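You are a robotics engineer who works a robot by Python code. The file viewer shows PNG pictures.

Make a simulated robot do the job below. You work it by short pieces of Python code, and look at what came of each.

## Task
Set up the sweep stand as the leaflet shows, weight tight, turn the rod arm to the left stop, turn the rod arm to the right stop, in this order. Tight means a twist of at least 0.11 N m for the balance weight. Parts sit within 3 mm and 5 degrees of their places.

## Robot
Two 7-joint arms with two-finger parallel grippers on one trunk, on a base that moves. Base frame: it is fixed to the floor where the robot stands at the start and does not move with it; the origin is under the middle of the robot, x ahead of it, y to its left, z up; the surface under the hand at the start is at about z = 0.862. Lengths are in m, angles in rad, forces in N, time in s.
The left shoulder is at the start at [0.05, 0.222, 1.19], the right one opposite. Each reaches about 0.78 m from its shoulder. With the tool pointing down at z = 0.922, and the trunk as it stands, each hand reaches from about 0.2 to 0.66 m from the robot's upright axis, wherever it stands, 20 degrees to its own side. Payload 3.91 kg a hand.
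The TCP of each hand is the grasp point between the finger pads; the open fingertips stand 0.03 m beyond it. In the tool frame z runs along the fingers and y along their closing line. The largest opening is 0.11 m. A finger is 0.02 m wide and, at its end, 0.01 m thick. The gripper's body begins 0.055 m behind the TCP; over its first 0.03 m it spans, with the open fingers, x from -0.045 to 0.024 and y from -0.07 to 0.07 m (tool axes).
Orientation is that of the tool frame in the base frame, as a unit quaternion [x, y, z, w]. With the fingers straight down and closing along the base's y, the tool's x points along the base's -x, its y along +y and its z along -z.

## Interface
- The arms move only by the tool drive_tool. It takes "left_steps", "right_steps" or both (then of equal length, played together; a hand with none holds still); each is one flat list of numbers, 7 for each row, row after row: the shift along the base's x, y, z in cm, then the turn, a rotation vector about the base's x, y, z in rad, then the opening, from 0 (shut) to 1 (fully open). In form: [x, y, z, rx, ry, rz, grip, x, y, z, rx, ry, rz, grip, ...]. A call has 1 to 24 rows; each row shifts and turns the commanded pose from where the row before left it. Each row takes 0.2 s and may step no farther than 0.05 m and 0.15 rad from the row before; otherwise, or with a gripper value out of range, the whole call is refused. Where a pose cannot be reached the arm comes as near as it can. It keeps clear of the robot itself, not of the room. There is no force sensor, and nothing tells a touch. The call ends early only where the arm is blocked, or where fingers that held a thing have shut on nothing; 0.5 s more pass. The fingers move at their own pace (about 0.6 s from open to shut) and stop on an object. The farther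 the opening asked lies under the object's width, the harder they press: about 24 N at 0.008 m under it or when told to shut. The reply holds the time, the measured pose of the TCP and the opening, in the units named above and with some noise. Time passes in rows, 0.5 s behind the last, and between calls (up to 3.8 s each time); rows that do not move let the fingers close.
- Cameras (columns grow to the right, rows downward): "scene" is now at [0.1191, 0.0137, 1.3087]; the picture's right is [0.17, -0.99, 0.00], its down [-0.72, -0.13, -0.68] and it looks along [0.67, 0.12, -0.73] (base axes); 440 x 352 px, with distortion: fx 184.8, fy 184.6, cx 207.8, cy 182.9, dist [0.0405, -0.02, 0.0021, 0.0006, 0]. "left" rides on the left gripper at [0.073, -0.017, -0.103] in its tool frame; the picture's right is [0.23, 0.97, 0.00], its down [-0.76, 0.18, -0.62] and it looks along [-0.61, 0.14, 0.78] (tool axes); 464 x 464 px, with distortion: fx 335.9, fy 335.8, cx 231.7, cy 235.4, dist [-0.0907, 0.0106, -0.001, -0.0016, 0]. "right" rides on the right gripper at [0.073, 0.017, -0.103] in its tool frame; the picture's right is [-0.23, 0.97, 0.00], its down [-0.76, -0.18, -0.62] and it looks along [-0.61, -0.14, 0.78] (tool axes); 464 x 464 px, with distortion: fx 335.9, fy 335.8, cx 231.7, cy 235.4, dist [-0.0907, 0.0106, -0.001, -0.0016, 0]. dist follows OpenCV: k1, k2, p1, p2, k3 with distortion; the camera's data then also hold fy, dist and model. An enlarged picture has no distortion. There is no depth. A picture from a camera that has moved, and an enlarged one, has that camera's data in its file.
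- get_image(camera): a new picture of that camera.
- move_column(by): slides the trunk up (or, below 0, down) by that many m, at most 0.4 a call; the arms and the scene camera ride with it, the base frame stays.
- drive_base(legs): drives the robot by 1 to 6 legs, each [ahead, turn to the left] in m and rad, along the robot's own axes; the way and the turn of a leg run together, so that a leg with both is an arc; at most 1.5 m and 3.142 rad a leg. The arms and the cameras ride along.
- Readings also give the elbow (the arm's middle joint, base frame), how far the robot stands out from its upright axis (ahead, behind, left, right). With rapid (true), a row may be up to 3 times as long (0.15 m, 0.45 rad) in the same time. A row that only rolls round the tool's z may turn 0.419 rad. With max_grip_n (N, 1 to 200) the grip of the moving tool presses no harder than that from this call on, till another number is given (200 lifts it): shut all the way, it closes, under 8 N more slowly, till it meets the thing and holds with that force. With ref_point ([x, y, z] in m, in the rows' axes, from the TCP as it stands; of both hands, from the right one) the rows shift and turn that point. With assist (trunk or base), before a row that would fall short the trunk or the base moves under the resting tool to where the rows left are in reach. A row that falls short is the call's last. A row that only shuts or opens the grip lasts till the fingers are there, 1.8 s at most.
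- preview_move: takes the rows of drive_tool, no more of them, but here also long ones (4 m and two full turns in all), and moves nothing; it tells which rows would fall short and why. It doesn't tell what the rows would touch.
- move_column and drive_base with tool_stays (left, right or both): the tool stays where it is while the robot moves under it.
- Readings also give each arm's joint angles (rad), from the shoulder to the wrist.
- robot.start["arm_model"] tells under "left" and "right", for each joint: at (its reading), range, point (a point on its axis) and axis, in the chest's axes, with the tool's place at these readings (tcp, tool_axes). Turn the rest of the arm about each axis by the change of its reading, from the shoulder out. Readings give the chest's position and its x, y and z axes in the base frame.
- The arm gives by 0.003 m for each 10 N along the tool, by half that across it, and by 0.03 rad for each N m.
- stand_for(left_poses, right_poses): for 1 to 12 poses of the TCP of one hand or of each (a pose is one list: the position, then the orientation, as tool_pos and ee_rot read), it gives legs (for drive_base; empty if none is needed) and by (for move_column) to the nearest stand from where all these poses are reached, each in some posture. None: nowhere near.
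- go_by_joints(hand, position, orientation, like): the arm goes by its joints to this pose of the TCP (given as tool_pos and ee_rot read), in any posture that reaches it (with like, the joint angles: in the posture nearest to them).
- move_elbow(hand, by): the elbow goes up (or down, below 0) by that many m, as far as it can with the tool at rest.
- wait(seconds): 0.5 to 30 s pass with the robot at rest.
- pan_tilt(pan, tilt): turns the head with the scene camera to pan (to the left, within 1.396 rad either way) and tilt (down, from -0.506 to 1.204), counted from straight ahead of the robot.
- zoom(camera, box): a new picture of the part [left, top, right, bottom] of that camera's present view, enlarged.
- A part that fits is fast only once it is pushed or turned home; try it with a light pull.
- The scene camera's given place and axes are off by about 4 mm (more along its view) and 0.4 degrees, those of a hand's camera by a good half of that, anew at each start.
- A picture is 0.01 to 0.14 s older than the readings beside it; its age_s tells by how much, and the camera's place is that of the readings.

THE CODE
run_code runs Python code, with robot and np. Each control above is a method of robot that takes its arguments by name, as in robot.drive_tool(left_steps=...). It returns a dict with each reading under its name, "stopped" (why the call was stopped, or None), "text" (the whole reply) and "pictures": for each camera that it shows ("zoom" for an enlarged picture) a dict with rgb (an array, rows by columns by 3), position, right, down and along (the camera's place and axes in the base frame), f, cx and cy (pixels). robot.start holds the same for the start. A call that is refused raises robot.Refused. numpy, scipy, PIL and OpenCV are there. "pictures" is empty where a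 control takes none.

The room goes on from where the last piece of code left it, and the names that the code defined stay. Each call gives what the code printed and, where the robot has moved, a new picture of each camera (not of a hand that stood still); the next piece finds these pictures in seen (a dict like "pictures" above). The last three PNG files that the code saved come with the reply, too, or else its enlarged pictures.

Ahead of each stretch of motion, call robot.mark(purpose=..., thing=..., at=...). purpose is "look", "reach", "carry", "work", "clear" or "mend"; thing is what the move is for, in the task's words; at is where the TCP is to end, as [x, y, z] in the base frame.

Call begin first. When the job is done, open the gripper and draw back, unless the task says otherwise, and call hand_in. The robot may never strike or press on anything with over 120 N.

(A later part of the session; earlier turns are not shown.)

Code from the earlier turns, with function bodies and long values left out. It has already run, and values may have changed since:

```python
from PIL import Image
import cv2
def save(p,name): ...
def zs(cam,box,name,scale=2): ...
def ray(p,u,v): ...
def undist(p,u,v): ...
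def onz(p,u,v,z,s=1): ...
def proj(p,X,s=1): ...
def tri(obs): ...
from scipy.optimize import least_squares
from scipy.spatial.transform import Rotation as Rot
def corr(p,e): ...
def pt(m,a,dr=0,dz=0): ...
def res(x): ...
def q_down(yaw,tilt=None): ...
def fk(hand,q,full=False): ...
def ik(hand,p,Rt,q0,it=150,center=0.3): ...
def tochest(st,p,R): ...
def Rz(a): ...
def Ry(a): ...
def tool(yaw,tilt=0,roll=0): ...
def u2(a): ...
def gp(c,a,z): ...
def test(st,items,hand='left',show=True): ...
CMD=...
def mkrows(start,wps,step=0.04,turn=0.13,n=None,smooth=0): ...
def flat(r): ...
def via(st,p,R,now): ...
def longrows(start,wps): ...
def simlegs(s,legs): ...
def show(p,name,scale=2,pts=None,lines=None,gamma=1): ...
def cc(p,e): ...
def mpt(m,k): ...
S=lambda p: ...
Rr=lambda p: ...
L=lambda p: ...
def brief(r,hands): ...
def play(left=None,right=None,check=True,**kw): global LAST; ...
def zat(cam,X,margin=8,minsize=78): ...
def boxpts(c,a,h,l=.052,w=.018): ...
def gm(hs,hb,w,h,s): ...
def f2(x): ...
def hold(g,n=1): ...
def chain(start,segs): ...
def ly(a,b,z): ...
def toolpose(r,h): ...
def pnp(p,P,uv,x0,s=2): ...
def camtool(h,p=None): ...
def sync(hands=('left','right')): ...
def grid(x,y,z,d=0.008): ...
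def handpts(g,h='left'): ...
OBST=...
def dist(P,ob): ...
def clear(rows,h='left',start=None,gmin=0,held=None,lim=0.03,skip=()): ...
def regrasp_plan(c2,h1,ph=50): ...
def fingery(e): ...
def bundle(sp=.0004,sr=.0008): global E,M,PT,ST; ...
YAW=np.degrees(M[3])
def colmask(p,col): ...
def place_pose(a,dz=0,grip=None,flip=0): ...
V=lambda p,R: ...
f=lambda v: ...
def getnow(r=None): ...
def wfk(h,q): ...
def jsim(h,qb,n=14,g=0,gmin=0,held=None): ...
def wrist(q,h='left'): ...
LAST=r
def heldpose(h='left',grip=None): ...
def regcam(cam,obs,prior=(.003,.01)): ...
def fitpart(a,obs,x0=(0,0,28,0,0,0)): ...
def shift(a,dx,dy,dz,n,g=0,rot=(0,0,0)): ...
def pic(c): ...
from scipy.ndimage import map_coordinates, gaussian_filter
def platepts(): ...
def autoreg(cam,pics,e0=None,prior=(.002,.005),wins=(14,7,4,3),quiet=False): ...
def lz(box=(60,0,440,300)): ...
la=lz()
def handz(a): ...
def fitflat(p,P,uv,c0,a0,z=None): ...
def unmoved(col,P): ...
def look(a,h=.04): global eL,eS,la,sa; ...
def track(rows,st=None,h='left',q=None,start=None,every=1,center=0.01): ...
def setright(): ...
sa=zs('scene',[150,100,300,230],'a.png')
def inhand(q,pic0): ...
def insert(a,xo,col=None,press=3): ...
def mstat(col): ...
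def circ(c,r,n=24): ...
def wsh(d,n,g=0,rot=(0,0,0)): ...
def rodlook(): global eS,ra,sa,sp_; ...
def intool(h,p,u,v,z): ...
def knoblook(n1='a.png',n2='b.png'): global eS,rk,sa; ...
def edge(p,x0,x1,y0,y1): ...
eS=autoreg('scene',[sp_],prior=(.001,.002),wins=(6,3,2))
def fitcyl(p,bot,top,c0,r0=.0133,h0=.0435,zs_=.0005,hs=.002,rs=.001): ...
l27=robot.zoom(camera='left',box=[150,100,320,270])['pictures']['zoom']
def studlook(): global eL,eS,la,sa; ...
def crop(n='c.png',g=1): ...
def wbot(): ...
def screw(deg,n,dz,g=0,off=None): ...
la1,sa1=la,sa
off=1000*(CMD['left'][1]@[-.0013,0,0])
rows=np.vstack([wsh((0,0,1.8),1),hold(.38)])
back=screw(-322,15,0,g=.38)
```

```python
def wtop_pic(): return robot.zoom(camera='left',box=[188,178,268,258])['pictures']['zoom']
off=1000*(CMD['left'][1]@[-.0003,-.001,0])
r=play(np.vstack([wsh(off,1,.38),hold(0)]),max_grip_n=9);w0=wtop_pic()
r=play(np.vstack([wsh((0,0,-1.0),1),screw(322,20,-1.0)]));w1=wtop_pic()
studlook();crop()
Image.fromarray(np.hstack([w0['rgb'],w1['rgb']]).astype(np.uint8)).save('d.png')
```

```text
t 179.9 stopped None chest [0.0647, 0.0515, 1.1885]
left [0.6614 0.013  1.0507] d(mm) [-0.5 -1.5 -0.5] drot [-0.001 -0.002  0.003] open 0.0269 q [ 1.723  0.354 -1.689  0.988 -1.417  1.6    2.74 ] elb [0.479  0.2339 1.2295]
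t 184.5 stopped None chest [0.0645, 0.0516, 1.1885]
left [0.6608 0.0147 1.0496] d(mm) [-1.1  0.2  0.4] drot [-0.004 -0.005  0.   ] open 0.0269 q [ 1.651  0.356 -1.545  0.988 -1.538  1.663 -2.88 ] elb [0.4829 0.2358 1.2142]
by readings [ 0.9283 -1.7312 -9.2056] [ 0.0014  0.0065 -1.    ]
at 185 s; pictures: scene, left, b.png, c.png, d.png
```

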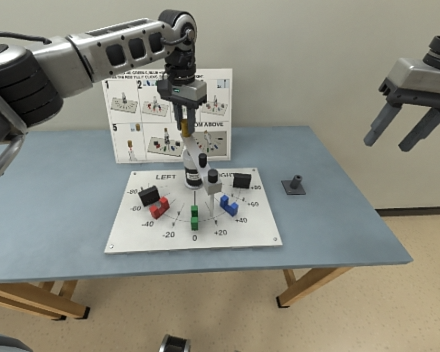

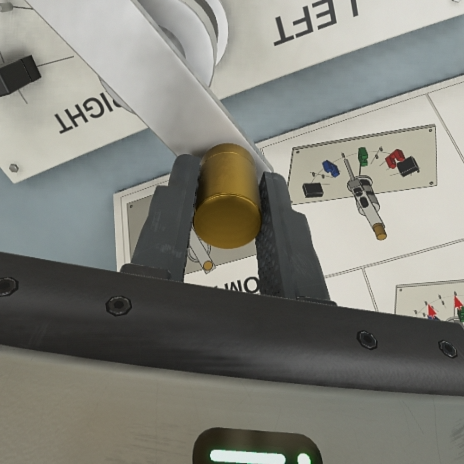

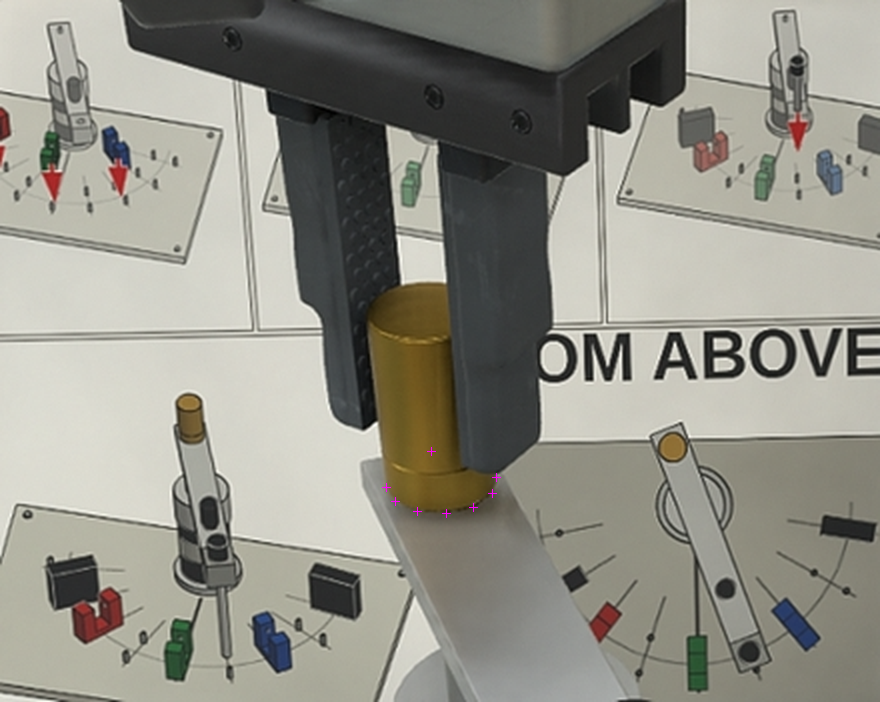

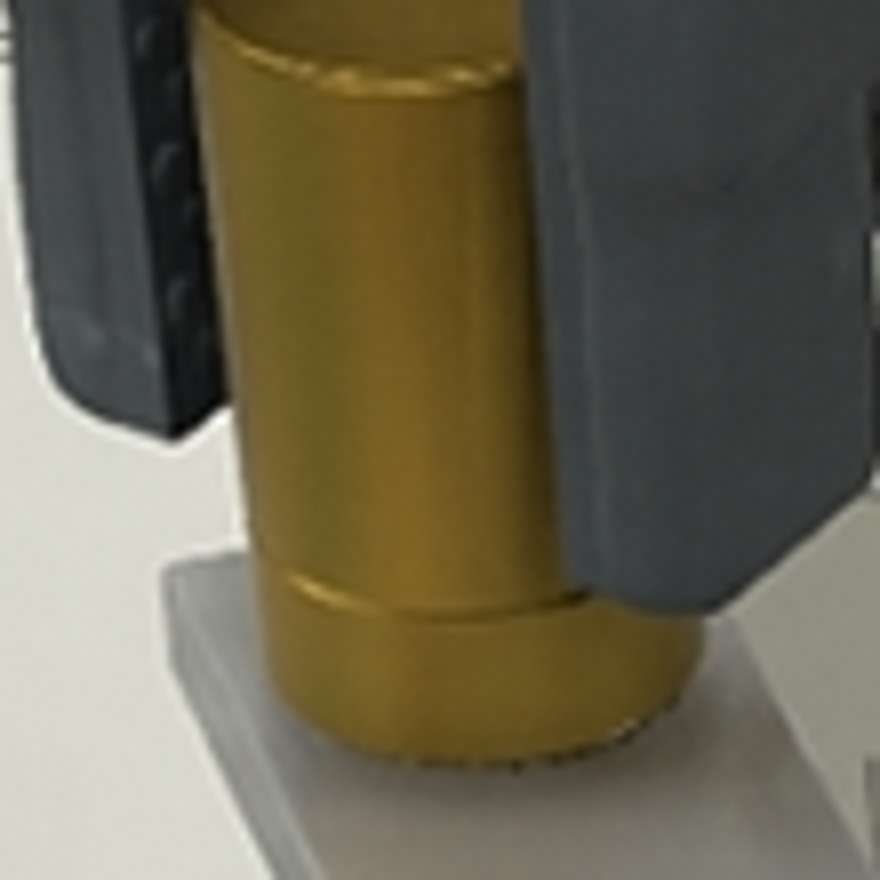

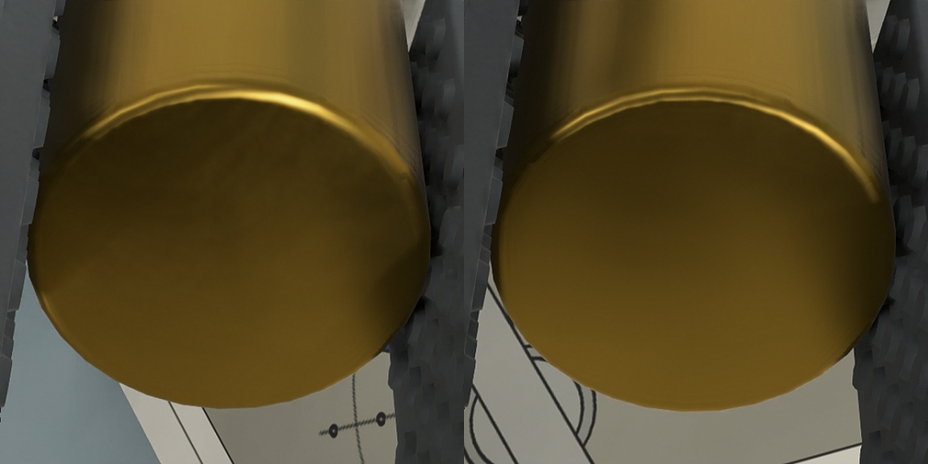

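```python
def facet(p,plot=None):
    p_,R_=camtool('left',p);q=L(p);a=np.asarray(p['rgb']).astype(float);B=gaussian_filter(a[...,2],.6)
    c=np.array([-.001,.0004,.0022]);r0=.0134;th=np.radians(np.arange(112,232,.4))
    for it in range(3):
        rr=r0+np.arange(-.0012,.0012,.00002)*(1 if it==0 else .3);out=[];TH=[]
        for t in th:
            X=(c+np.outer(rr,[np.cos(t),np.sin(t),0]))@R_.T+p_;uv=proj(q,X);pr=map_coordinates(B,uv.T[::-1],order=1,mode='nearest')
            d=np.diff(pr);j=d.argmax()
            if pr[-1]-pr[0]<45: continue
            w=np.maximum(d-d.max()*.4,0);w[np.abs(np.arange(len(w))-j)>9]=0;out.append(w@rr[:-1]/w.sum());TH.append(t)
        out=np.array(out);TH=np.array(TH);A=np.c_[np.cos(TH),np.sin(TH)]
        s=np.linalg.lstsq(A,out-r0,rcond=None)[0];c[:2]+=s
    res=out-np.polyval(np.polyfit(TH,out,4),TH);res=np.clip(res,-6e-5,6e-5)
    sp={n:np.mean(res*np.exp(-1j*n*TH))*2 for n in(24,28,32,36,40,48)}
    n=max(sp,key=lambda k:abs(sp[k]));print('c',(1000*c).round(2),'n',n,'amp um',round(abs(sp[n])*1e6,1),'phase deg',round((-np.degrees(np.angle(sp[n]))/n)%(360/n),2),len(TH))
for p in(l27,la1,w0,w1): facet(p)
```

```text
c [-1.15  0.27  2.2 ] n 32 amp um 25.2 phase deg 5.23 300
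c [-1.17  0.16  2.2 ] n 32 amp um 13.3 phase deg 3.73 273
c [-1.67  0.46  2.2 ] n 32 amp um 19.4 phase deg 1.6 294
c [-1.95  0.54  2.2 ] n 32 amp um 30.0 phase deg 2.05 269
at 185 s; pictures: none, as the robot has not moved
```

```python
off=1000*(CMD['left'][1]@[-.001,0,0])
back=screw(-322,15,0,g=.38);back[:,:2]+=off[:2]/10/15
r=play(np.vstack([hold(.38),back,hold(.38),hold(0)]));w2=wtop_pic();facet(w2)
r=play(np.vstack([wsh((0,0,-.6),1),screw(141,10,-.5)]));w3=wtop_pic();facet(w3)
studlook();crop()
Image.fromarray(np.hstack([w2['rgb'],w3['rgb']]).astype(np.uint8)).save('d.png')
```

```text
t 190.1 stopped None chest [0.0644, 0.0514, 1.1885]
left [0.661  0.0132 1.0481] d(mm) [-1.7 -0.7 -1.1] drot [-0.001 -0.002  0.003] open 0.0269 q [ 1.705  0.351 -1.663  0.981 -1.44   1.611  2.738] elb [0.4822 0.2352 1.2225]
c [-2.6   0.74  2.2 ] n 32 amp um 21.5 phase deg 8.54 298
t 192.9 stopped None chest [0.0643, 0.0516, 1.1885]
left [0.6608 0.0132 1.0477] d(mm) [-1.9 -0.7 -0.4] drot [0.001 0.002 0.004] open 0.0269 q [ 1.67   0.349 -1.593  0.974 -1.496  1.644  0.274] elb [0.4798 0.2349 1.221 ]
c [-2.93  0.75  2.2 ] n 32 amp um 18.7 phase deg 7.67 154
by readings [ -2.7394  -1.6254 -11.4684] [-0.0119  0.0055 -0.9999]
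at 193 s; pictures: scene, left, b.png, c.png, d.png
```

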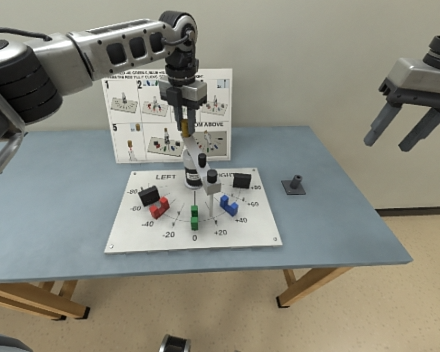

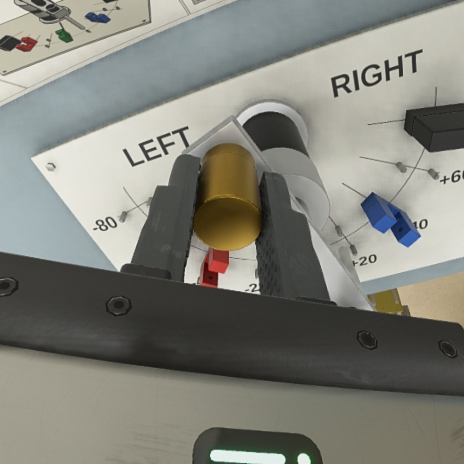

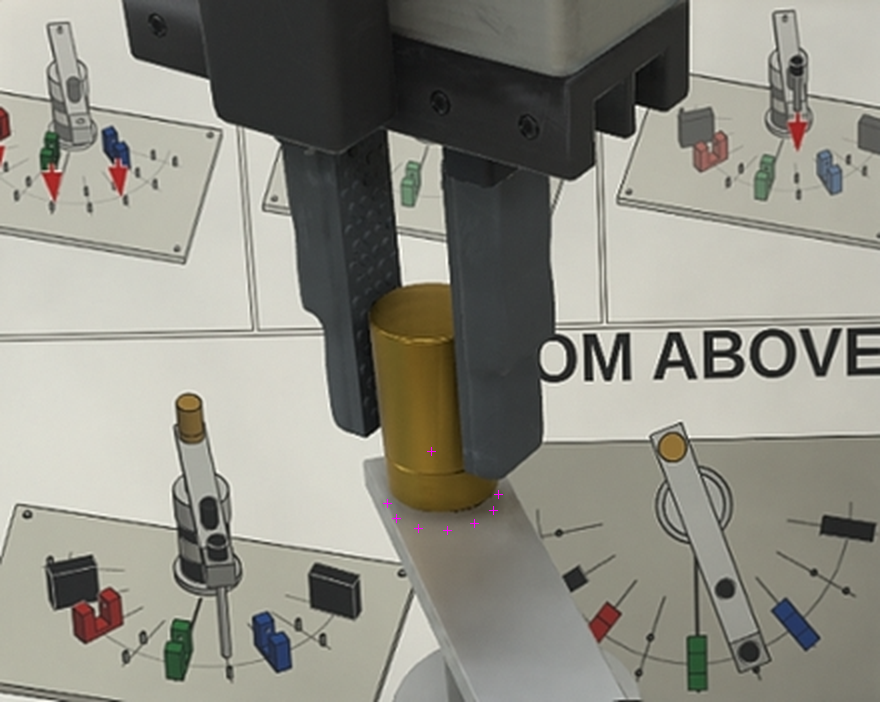

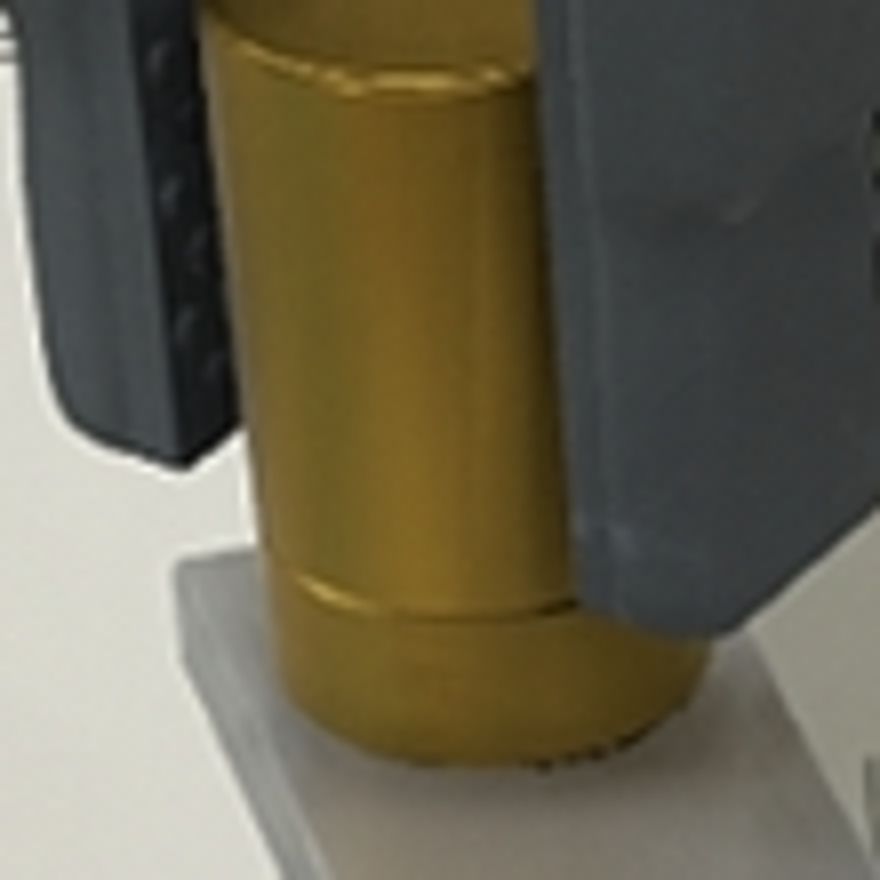

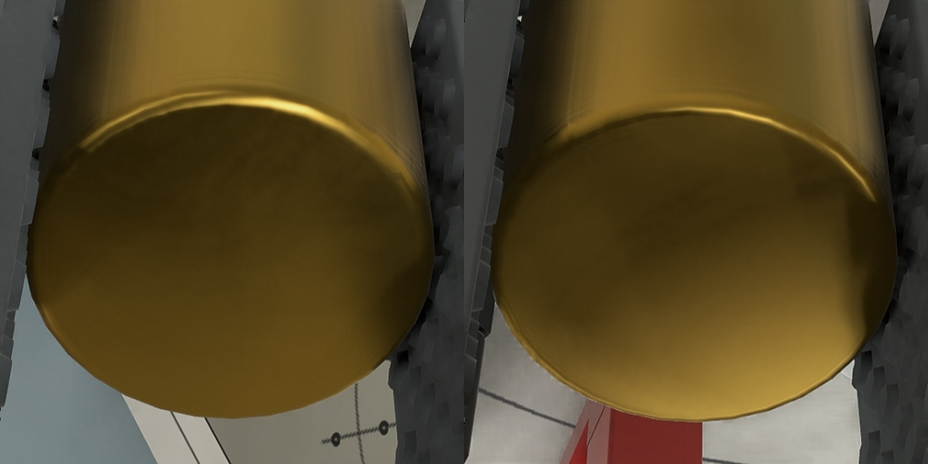

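```python
r=play(screw(28.1,3,0));w4=wtop_pic();facet(w4);facet(wtop_pic())
def yawmeas():
    ps_=[lz((20,60,464,330)),lz((300,90,464,290)),lz((40,120,200,290))];e=autoreg('left',ps_,quiet=True,wins=(10,5,3,3));p,R=camtool('left',cc(ps_[0],e-E['left']))
    return (1000*(p-CMD['left'][0])).round(2),Rot.from_matrix(R@CMD['left'][1].T).as_rotvec().round(4)
print(yawmeas());studlook();crop()
Image.fromarray(np.hstack([w3['rgb'],w4['rgb']]).astype(np.uint8)).save('d.png')
```

```text
t 193.9 stopped None chest [0.0643, 0.0514, 1.1885]
left [0.6609 0.0133 1.0476] d(mm) [-1.8 -0.6 -0.5] drot [ 0.002 -0.001  0.005] open 0.0269 q [ 1.667  0.353 -1.583  0.979 -1.508  1.648 -0.211] elb [0.4813 0.2336 1.2136]
c [-2.92  0.7   2.2 ] n 32 amp um 26.9 phase deg 7.63 246
c [-2.92  0.7   2.2 ] n 32 amp um 27.7 phase deg 7.7 246
(array([-1.73,  0.02,  0.93]), array([-0.0032, -0.0046,  0.0137]))
by readings [ -1.0705  -0.6687 -11.2181] [-0.0089  0.009  -0.9999]
at 194 s; pictures: scene, left, b.png, c.png, d.png
```

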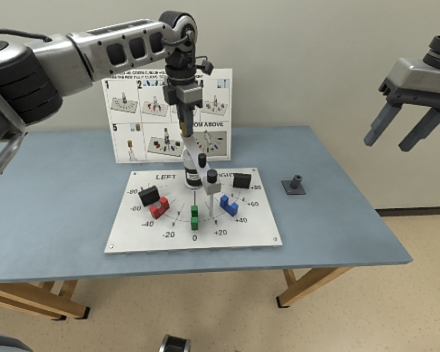

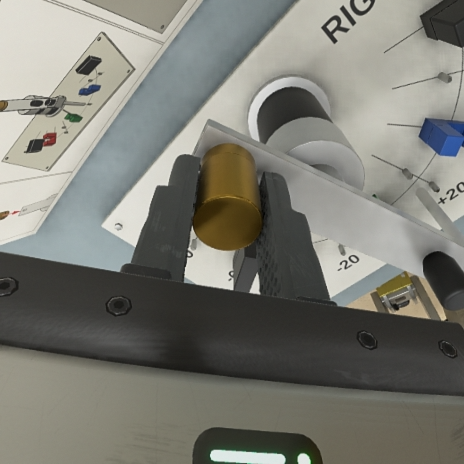

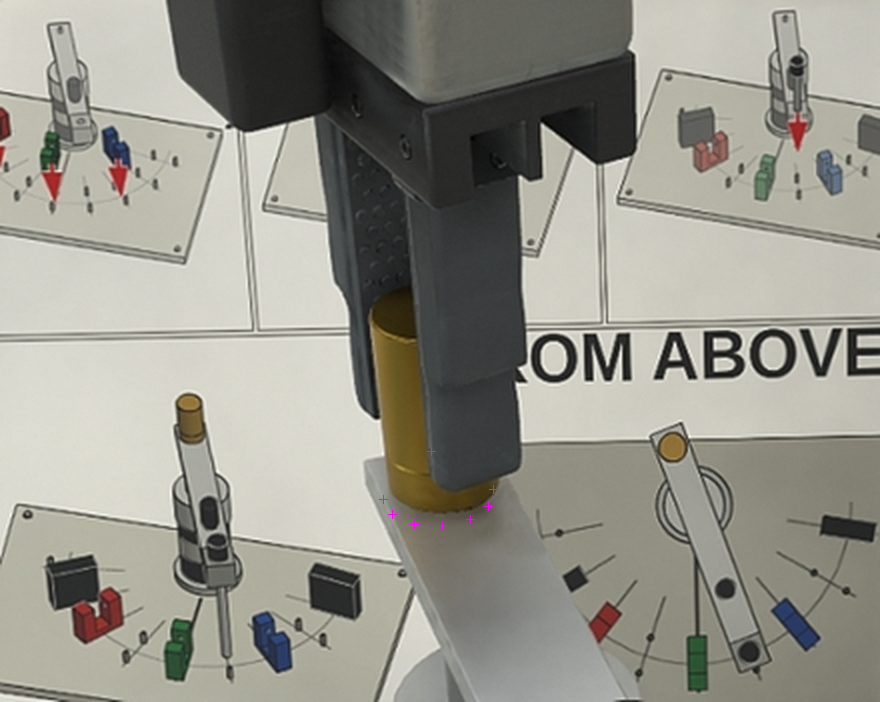

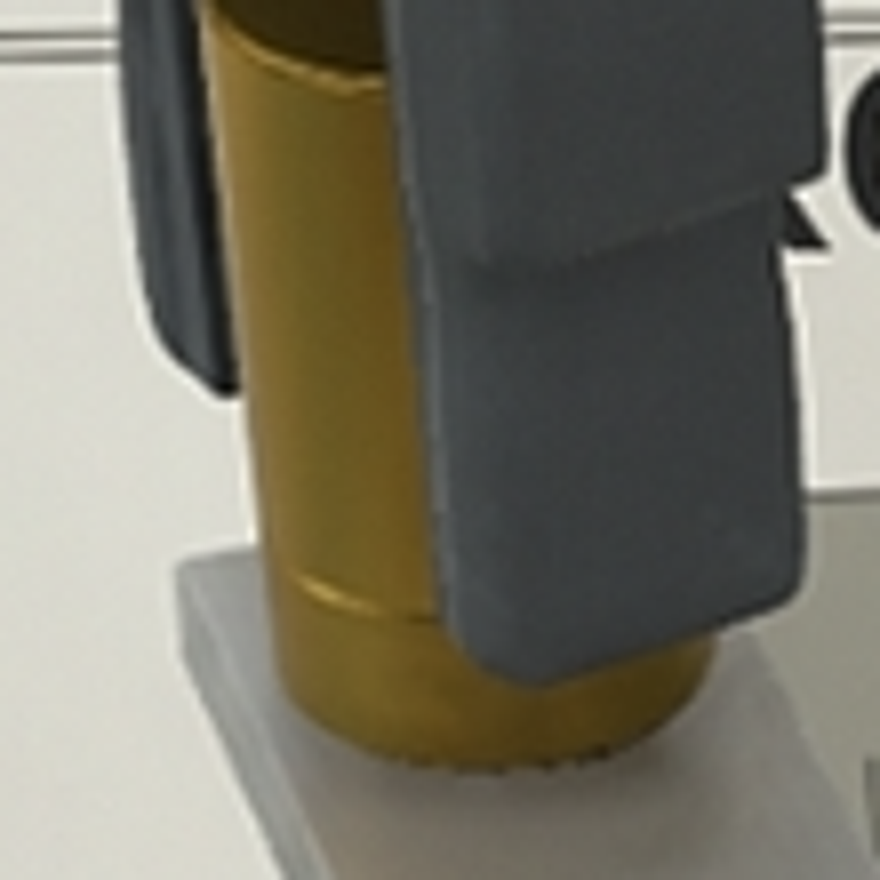

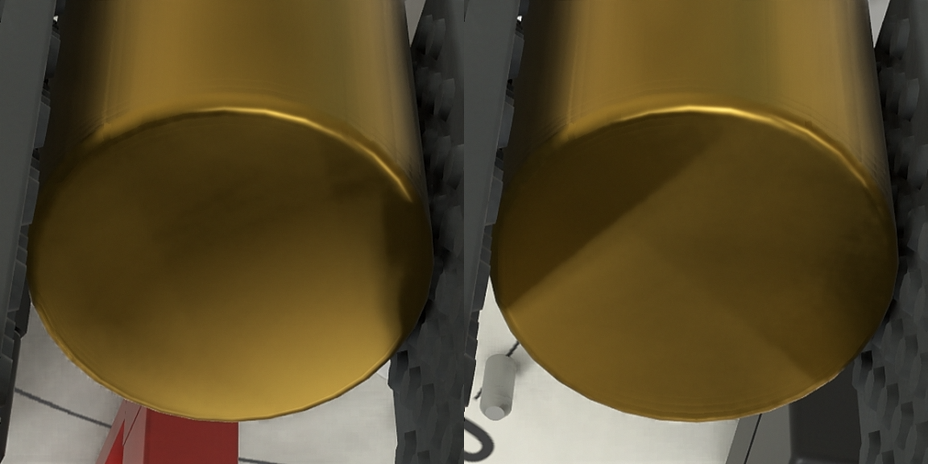

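```python
r=play(screw(122,9,-.3));w5=wtop_pic();facet(w5)
studlook();crop()
Image.fromarray(np.hstack([w4['rgb'],w5['rgb']]).astype(np.uint8)).save('d.png')
```

```text
t 196.1 stopped None chest [0.0643, 0.0515, 1.1885]
left [0.6621 0.0131 1.0462] d(mm) [-0.6 -0.8 -1.6] drot [-0.002 -0.     0.001] open 0.0269 q [ 1.648  0.349 -1.546  0.974 -1.536  1.66  -2.347] elb [0.4807 0.2345 1.2115]
c [-2.96  0.89  2.2 ] n 32 amp um 26.1 phase deg 7.46 298
by readings [  1.8096  -2.9089 -12.0108] [-0.0022  0.0065 -1.    ]
at 196 s; pictures: scene, left, b.png, c.png, d.png
```

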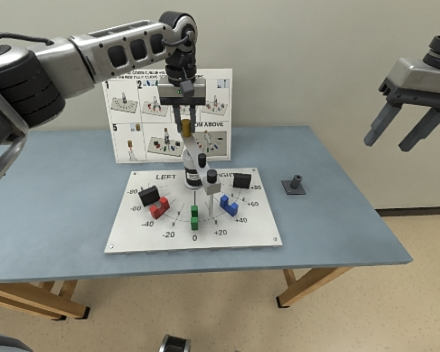

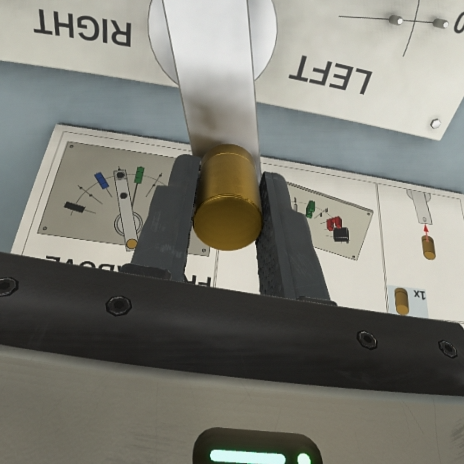

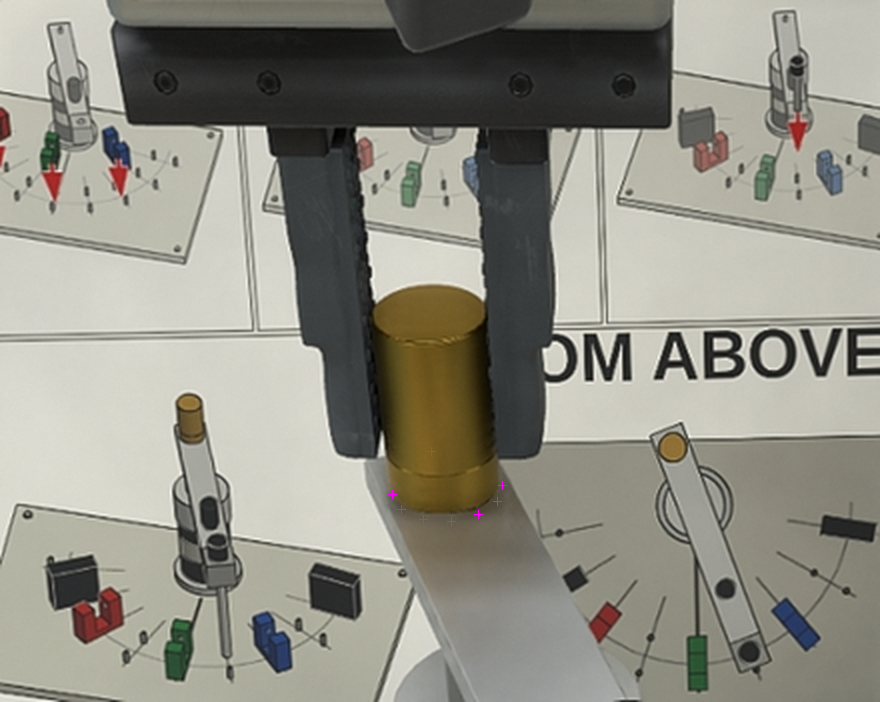

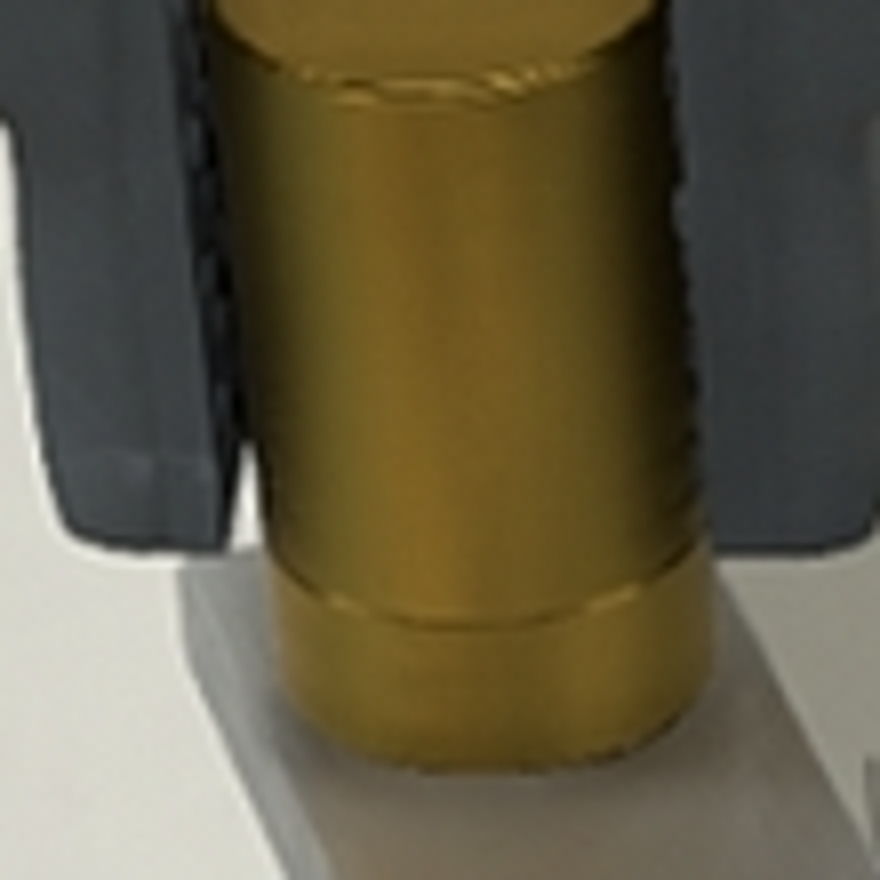

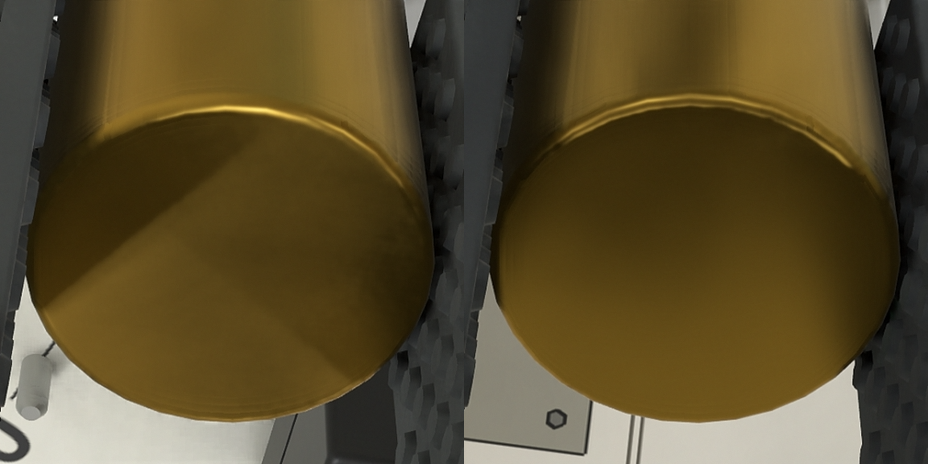

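```python
import io,contextlib
def phase():
    p=wtop_pic();b=io.StringIO()
    with contextlib.redirect_stdout(b): facet(p)
    s=b.getvalue();print(s.strip());return float(s.split('phase deg')[1].split()[0])
def dph(a,b): return (b-a+5.625)%11.25-5.625
ph0=7.46
r=play(screw(28.1,2,-.1));ph1=phase();print('test',dph(ph0,ph1))
if abs(dph(ph0,ph1))<1.5:
    back=screw(-319,15,0.5,g=.38)
    r=play(np.vstack([hold(.38),back,hold(.38),hold(0)]));ph0=phase()
    r=play(screw(264.4,17,-.9));ph1=phase();print('stroke',dph(ph0,ph1))
studlook();crop()
```

```text
t 197.0 stopped None chest [0.0643, 0.0515, 1.1885]
left [0.6621 0.0128 1.0461] d(mm) [-0.6 -1.1 -1.6] drot [-0.002  0.001  0.   ] open 0.0269 q [ 1.646  0.347 -1.543  0.97  -1.541  1.665 -2.838] elb [0.4807 0.2345 1.2115]
c [-2.88  0.77  2.2 ] n 32 amp um 21.7 phase deg 8.11 264
test 0.6499999999999995
t 202.6 stopped None chest [0.0644, 0.0514, 1.188]
left [0.6621 0.0133 1.0457] d(mm) [-0.6 -0.6 -2.5] drot [-0.004 -0.003  0.004] open 0.0266 q [ 1.705  0.356 -1.67   0.99  -1.436  1.6    2.735] elb [0.4796 0.2379 1.2266]
Traceback (most recent call last):
  File "code109", line 12, in <module>
    r=play(np.vstack([hold(.38),back,hold(.38),hold(0)]));ph0=phase()
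                                                              ~~~~~^^
  File "code109", line 5, in phase
    with contextlib.redirect_stdout(b): facet(p)
                                        ~~~~~^^^
  File "code105", line 14, in facet
    res=out-np.polyval(np.polyfit(TH,out,4),TH);res=np.clip(res,-6e-5,6e-5)
                       ~~~~~~~~~~^^^^^^^^^^
TypeError: expected non-empty vector for x
at 203 s; pictures: scene, left, 556_zoom.png, 559_zoom.png
```

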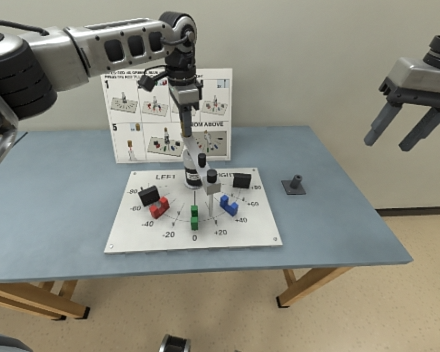

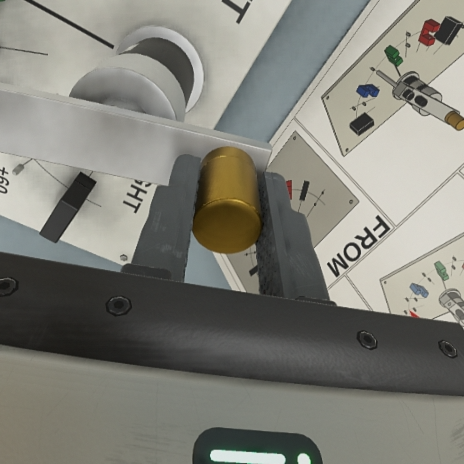

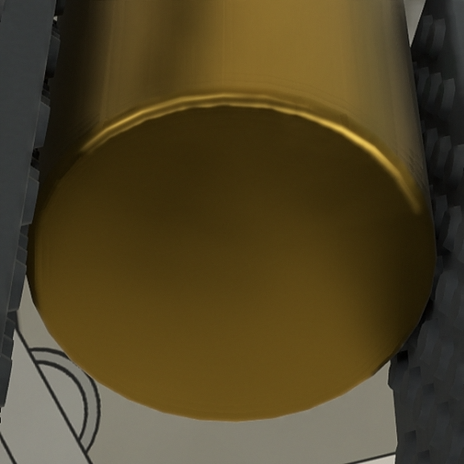

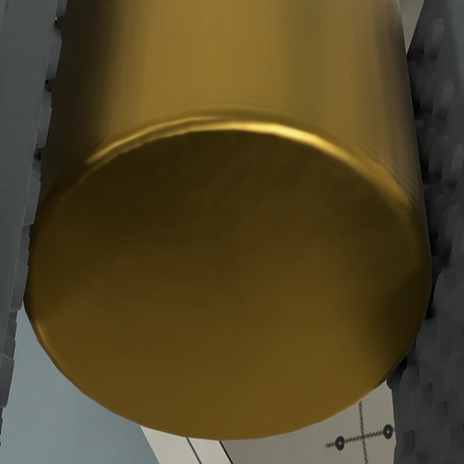

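```python
def facet(p,z=-.0015):
    p_,R_=camtool('left',p);q=L(p);a=np.asarray(p['rgb']).astype(float);B=gaussian_filter(a[...,2],.6)
    c=np.array([-.001,.0004,z]);r0=.0134;th=np.radians(np.arange(112,232,.4))
    for it in range(4):
        rr=r0+np.arange(-.0012,.0012,.00002)*(2.5,1,.3,.3)[it];out=[];TH=[]
        for t in th:
            X=(c+np.outer(rr,[np.cos(t),np.sin(t),0]))@R_.T+p_;uv=proj(q,X);pr=map_coordinates(B,uv.T[::-1],order=1,mode='nearest')
            d=np.diff(pr);j=d.argmax()
            if pr[-1]-pr[0]<45: continue
            w=np.maximum(d-d.max()*.4,0);w[np.abs(np.arange(len(w))-j)>9]=0;out.append(w@rr[:-1]/w.sum());TH.append(t)
        out=np.array(out);TH=np.array(TH);A=np.c_[np.cos(TH),np.sin(TH)]
        s=np.linalg.lstsq(A,out-r0,rcond=None)[0];c[:2]+=s
    res=out-np.polyval(np.polyfit(TH,out,4),TH);res=np.clip(res,-6e-5,6e-5);n=32;sp=np.mean(res*np.exp(-1j*n*TH))*2
    print('c',(1000*c).round(2),'amp um',round(abs(sp)*1e6,1),'phase deg',round((-np.degrees(np.angle(sp))/n)%(360/n),2),len(TH))
ph0=phase()
OFF=np.array([-.0012,0])
r=play(screw(264.4,17,-.9,off=OFF));ph1=phase();print('stroke',dph(ph0,ph1))
r=play(screw(28.1,2,-.1,off=OFF));ph2=phase();print('test',dph(ph1,ph2))
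studlook();crop()
```

```text
c [-1.41  0.31 -1.5 ] amp um 24.7 phase deg 0.91 293
t 206.4 stopped None chest [0.0649, 0.0513, 1.188]
left [0.6632 0.0117 1.0444] d(mm) [ 1.4 -0.7 -2.9] drot [-0.004 -0.008  0.006] open 0.0267 q [ 1.651  0.351 -1.559  0.979 -1.532  1.648 -1.876] elb [0.4797 0.232  1.2108]
c [-0.58  0.6  -1.5 ] amp um 22.0 phase deg 6.33 232
stroke 5.42
t 207.2 stopped None chest [0.0647, 0.0516, 1.188]
left [0.6628 0.0133 1.0452] d(mm) [ 1.   0.4 -2. ] drot [-0.002 -0.008  0.01 ] open 0.0268 q [ 1.648  0.353 -1.552  0.986 -1.539  1.651 -2.358] elb [0.482  0.2368 1.2124]
c [-1.38  0.62 -1.5 ] amp um 24.2 phase deg 0.24 292
test 5.16
by readings [  1.2405  -2.9974 -13.3852] [ 0.0062  0.0055 -1.    ]
at 207 s; pictures: scene, left, a.png, b.png, c.png
```

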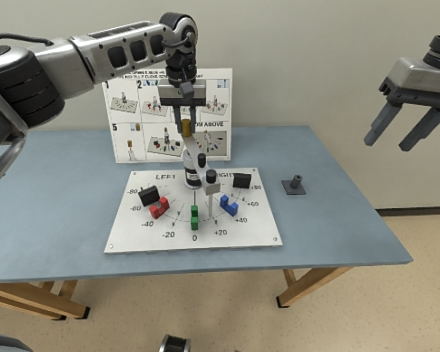

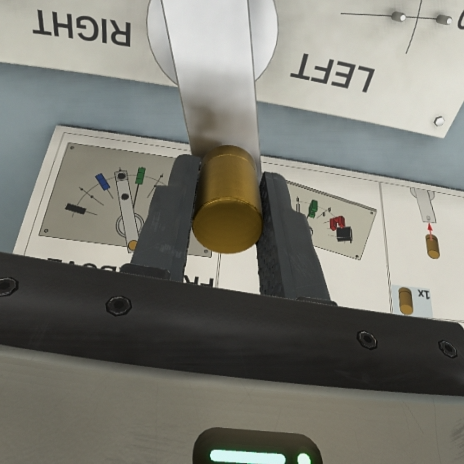

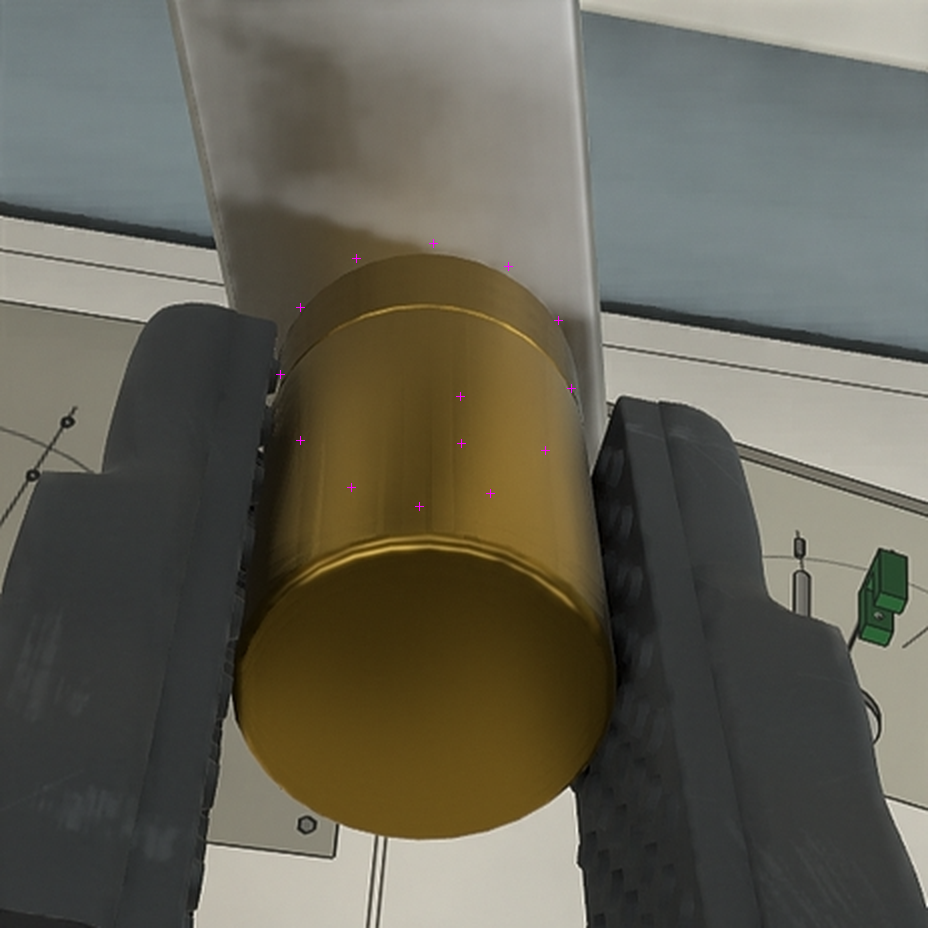

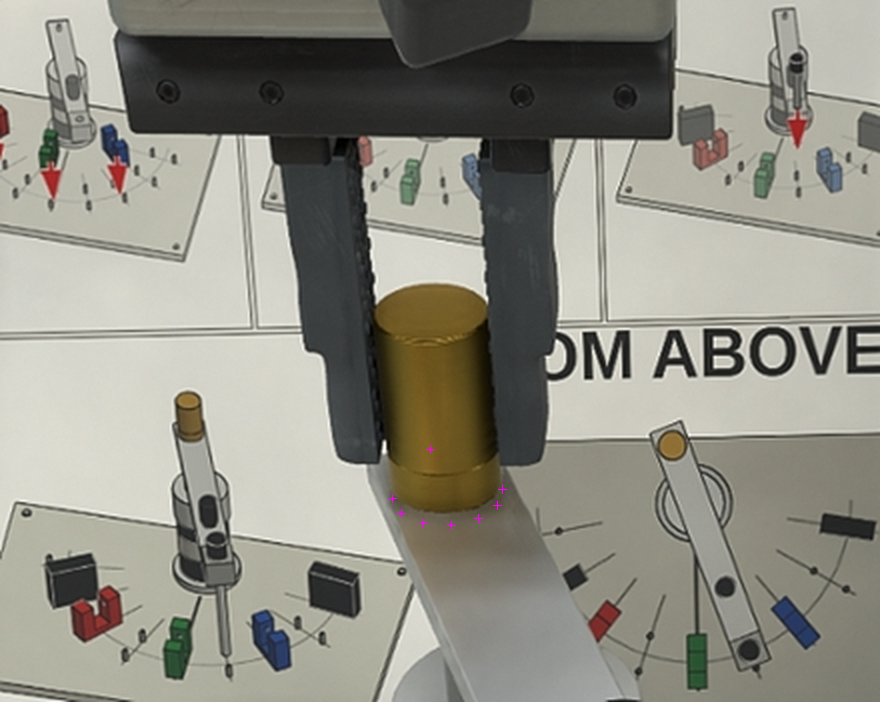

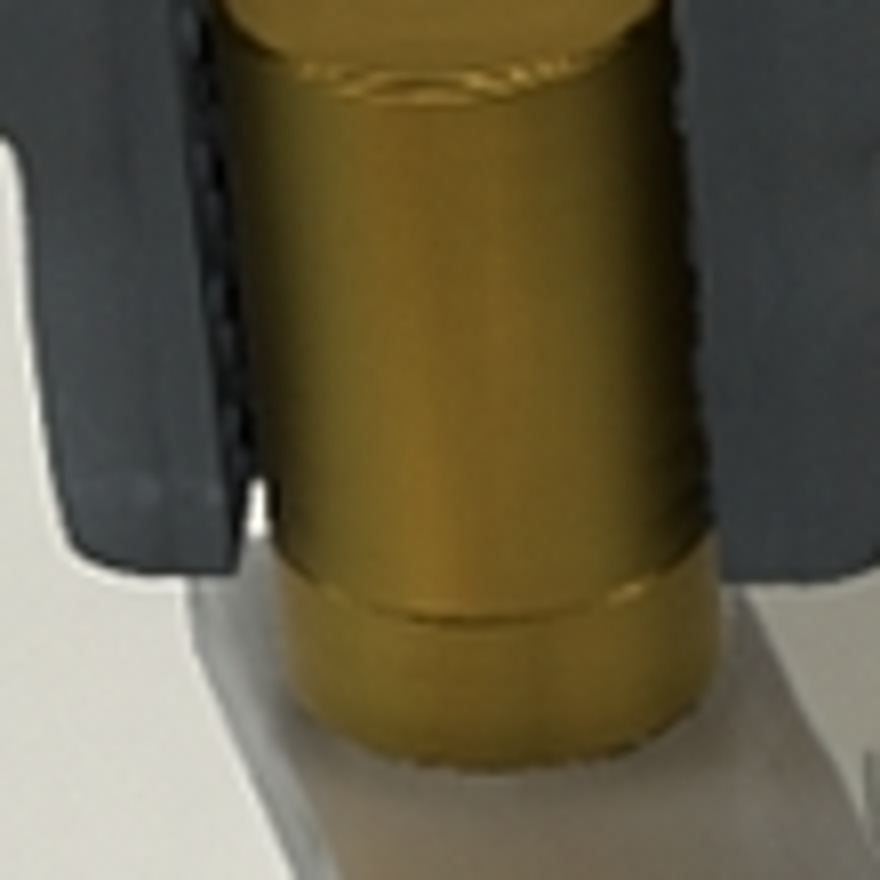

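```python
print(yawmeas())
r=play(np.vstack([hold(0),screw(28.1,3,0)]),max_grip_n=13);ph3=phase();print('test',dph(ph2,ph3))
print(yawmeas());pa_=lz((0,0,464,300));qa_=np.array(LAST['left_joint angles'])
robot.mark(purpose='clear',thing='balance weight',at=[.662,.013,1.10])
r=play(hold(.42));pb_=lz((0,0,464,300));print(yawmeas());ph4=phase()
ga=cv2.cvtColor(np.asarray(pa_['rgb']).astype(np.uint8),cv2.COLOR_RGB2GRAY);gb_=cv2.cvtColor(np.asarray(pb_['rgb']).astype(np.uint8),cv2.COLOR_RGB2GRAY)
f0=cv2.goodFeaturesToTrack(ga,300,.03,5);f1,ok,_=cv2.calcOpticalFlowPyrLK(ga,gb_,f0,None,winSize=(15,15));f0=f0[ok[:,0]==1,0];f1=f1[ok[:,0]==1,0]
q=L(pa_);X=np.array([onz(q,u,v,.862) for u,v in f0]);loc=(X-[M[0],M[1],0])@Rz(YAW);m=(loc[:,0]<.06)&(np.abs(loc[:,1])>.06)&(np.abs(loc[:,1])<.22)&(f0[:,1]<230)
pt_,Rt_=camtool('left',pa_)
def f(x):
    Xn=Rot.from_rotvec(-x[3:]).apply(X[m]-pt_-x[:3])+pt_;return np.r_[(proj(q,Xn)-f1[m]).ravel()/.1,x[:3]/.002,x[3:]/.01]
s=least_squares(f,np.zeros(6),loss='cauchy',x_scale=.001);print(m.sum(),'hand moved on release',s.x)
```

```text
(array([-0.96,  0.05, -1.45]), array([-0.0042, -0.0072,  0.0199]))
t 208.3 stopped None chest [0.0647, 0.0511, 1.188]
left [0.6621 0.0127 1.045 ] d(mm) [ 0.3 -0.2 -2.2] drot [-0.005 -0.002  0.006] open 0.0268 q [ 1.644  0.354 -1.545  0.988 -1.541  1.655 -2.85 ] elb [0.4836 0.2353 1.2121]
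c [-1.82  0.51 -1.5 ] amp um 25.9 phase deg 4.96 282
test 4.719999999999999
(array([ 0.85, -1.12, -2.52]), array([-0.0031, -0.0023,  0.0076]))
t 208.9 stopped None chest [0.0647, 0.0515, 1.188]
left [0.6614 0.0128 1.0441] d(mm) [-0.4 -0.1 -3.1] drot [ 0.005 -0.005  0.005] open 0.0467 q [ 1.646  0.351 -1.548  0.984 -1.545  1.66  -2.852] elb [0.4813 0.2342 1.2091]
(array([-0.13,  0.86, -3.33]), array([ 0.0062, -0.0055,  0.0055]))
c [-2.78 -0.75 -1.5 ] amp um 27.9 phase deg 4.28 290
63 hand moved on release [-0.0002  0.0014 -0.      0.0072 -0.0029 -0.01  ]
at 209 s; pictures: scene, left, 586_zoom.png, 587_zoom.png, 588_zoom.png
```

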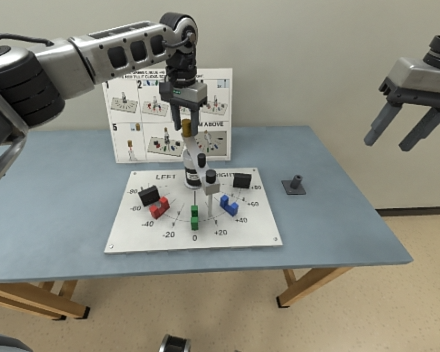

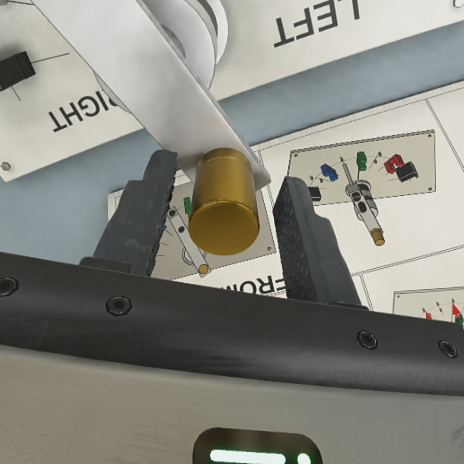

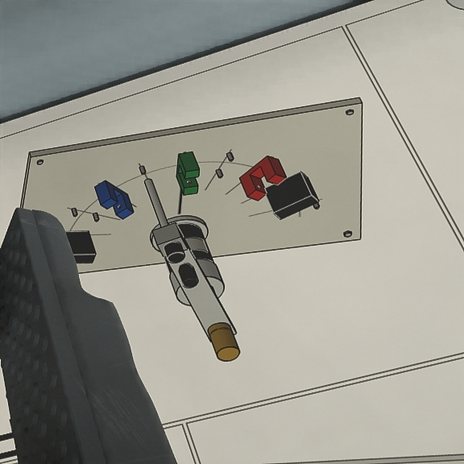

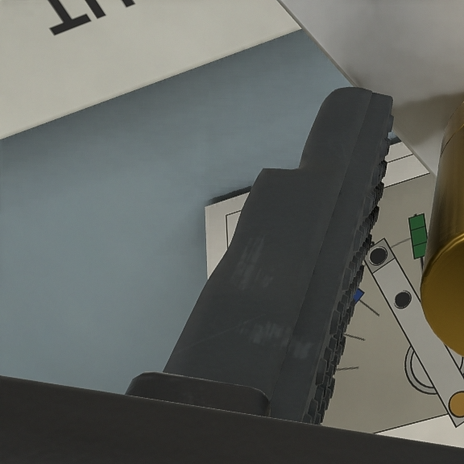

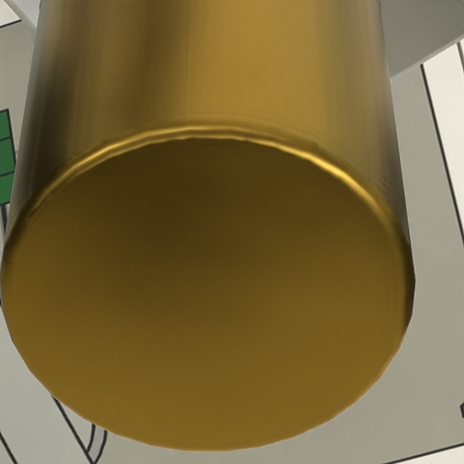

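```python
def armangle(a0,name='b.png'):
    global sa,eS
    sp_=robot.zoom(camera='scene',box=[128,150,262,257])['pictures']['zoom'];eS=autoreg('scene',[sp_],prior=(.001,.002),wins=(6,3,2),quiet=True)
    sa=zat('scene',[pt(M,a0,0,0),pt(M,a0,0,.185)],minsize=73);q=cc(sa,eS);g=gaussian_filter(np.asarray(sa['rgb']).astype(float).mean(2),.6)
    def score(a):
        s=0
        for rad,zs_ in((.011,np.linspace(.161,.177,8)),(.005,np.linspace(.055,.10,16))):
            C=np.array([pt(M,a,0,z) for z in zs_]);v=C[0]-q['position'];t=np.cross([0,0,1],v);t/=np.linalg.norm(t)
            for sg in(1,-1):
                i_=map_coordinates(g,proj(q,C+sg*t*(rad-.0005)).T[::-1],order=1);o_=map_coordinates(g,proj(q,C+sg*t*(rad+.0005)).T[::-1],order=1);s+=np.minimum(np.abs(o_-i_),60).mean()
        return s
    As=a0+np.arange(-4,4,.04);sc_=gaussian_filter(np.array([score(a) for a in As]),1.5);a=As[sc_.argmax()]
    show(q,name,pts=np.vstack([circ(pt(M,a,0,.1797),.011,8),pt(M,a,0,.0135)]));print('arm angle',round(a,2));return a
a_now=armangle(16)
hp=lambda a:pt(M,a,-.0649,1.044-M[2]);hR=lambda a:tool(34+a)
for k in('arm','block','handle','rodknob','rodshaft'): OBST.pop(k)
OBST['weight']=(pt(M,a_now,-.207,.14),0,(.027,.027,.046));OBST['rodknob']=(pt(M,a_now,0,.128),YAW+a_now,(.032,.032,.052));OBST['handle']=(pt(M,a_now,-.065,.14),YAW+a_now,(.02,.02,.035))
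sync(['left']);NOW=getnow();p0,R0=CMD['left'][:2]
rows=chain(CMD['left'],[([(p0+[0,0,.045],R0,.44)],dict(n=4)),([(p0+[-.025,-.006,.06],tool(-25),.46),(hp(a_now)+[0.015,0,.055],tool(40),.46),(hp(a_now)+[0,0,.04],hR(a_now),.46)],dict(turn=.14,smooth=1))])
clear(rows);q=track(rows,every=30)
st=[hp(a_now),hR(a_now),0];track(longrows(st,[(hp(a),hR(a),0) for a in(-20,-55,-20,20,50,75)]),q=q,start=st)
robot.mark(purpose='reach',thing='rod arm',at=list(hp(a_now)))
r=play(rows)
HP=np.vstack([circ(pt(M,a_now,-.0649,.1735),.0095,12)])
l30=zat('left',HP,margin=25);show(L(l30),'a.png',pts=HP,gamma=.6)
s30=robot.zoom(camera='scene',box=[150,95,223,153])['pictures']['zoom'];show(S(s30),'c.png')
```

```text
arm angle 16.08
clear: {('finger', 'column'): (22, 1), ('finger', 'weight'): (4, 1), ('finger', 'handle'): (20, 16), ('finger', 'rodknob'): (23, 16)}
16 [ 1.77  0.47 -1.55  1.61 -1.39  1.67 -0.79] err 0.000 ext 0.434 dq 0.17 elb [0.48 0.27 1.24]
forearm: {}
1 [ 1.69  0.65 -1.57  1.75 -1.47  1.62 -1.46] err 0.000 ext 0.405 dq 0.67 elb [0.47 0.32 1.22]
2 [ 1.68  0.73 -1.56  1.69 -1.48  1.64 -2.23] err 0.000 ext 0.419 dq 0.76 elb [0.46 0.35 1.21]
3 [ 1.69  0.65 -1.58  1.75 -1.46  1.62 -1.46] err 0.000 ext 0.405 dq 0.76 elb [0.47 0.32 1.22]
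4 [ 1.71  0.46 -1.6   1.62 -1.45  1.59 -0.71] err 0.000 ext 0.432 dq 0.75 elb [0.48 0.27 1.22]
5 [ 1.71  0.32 -1.62  1.4  -1.44  1.58 -0.27] err 0.000 ext 0.473 dq 0.45 elb [0.48 0.22 1.23]
6 [ 1.71  0.21 -1.64  1.18 -1.43  1.58  0.05] err 0.000 ext 0.509 dq 0.31 elb [0.47 0.19 1.23]
forearm: {}
t 212.5 stopped None chest [0.0648, 0.0515, 1.1889]
left [ 0.5209 -0.0117  1.0826] d(mm) [-0.6  0.5 -1.4] drot [-0.005 -0.009  0.001] open 0.0497 q [ 1.778  0.473 -1.576  1.625 -1.388  1.644 -0.784] elb [0.4748 0.2738 1.247 ]
at 212 s; pictures: scene, left, b.png, a.png, c.png
```

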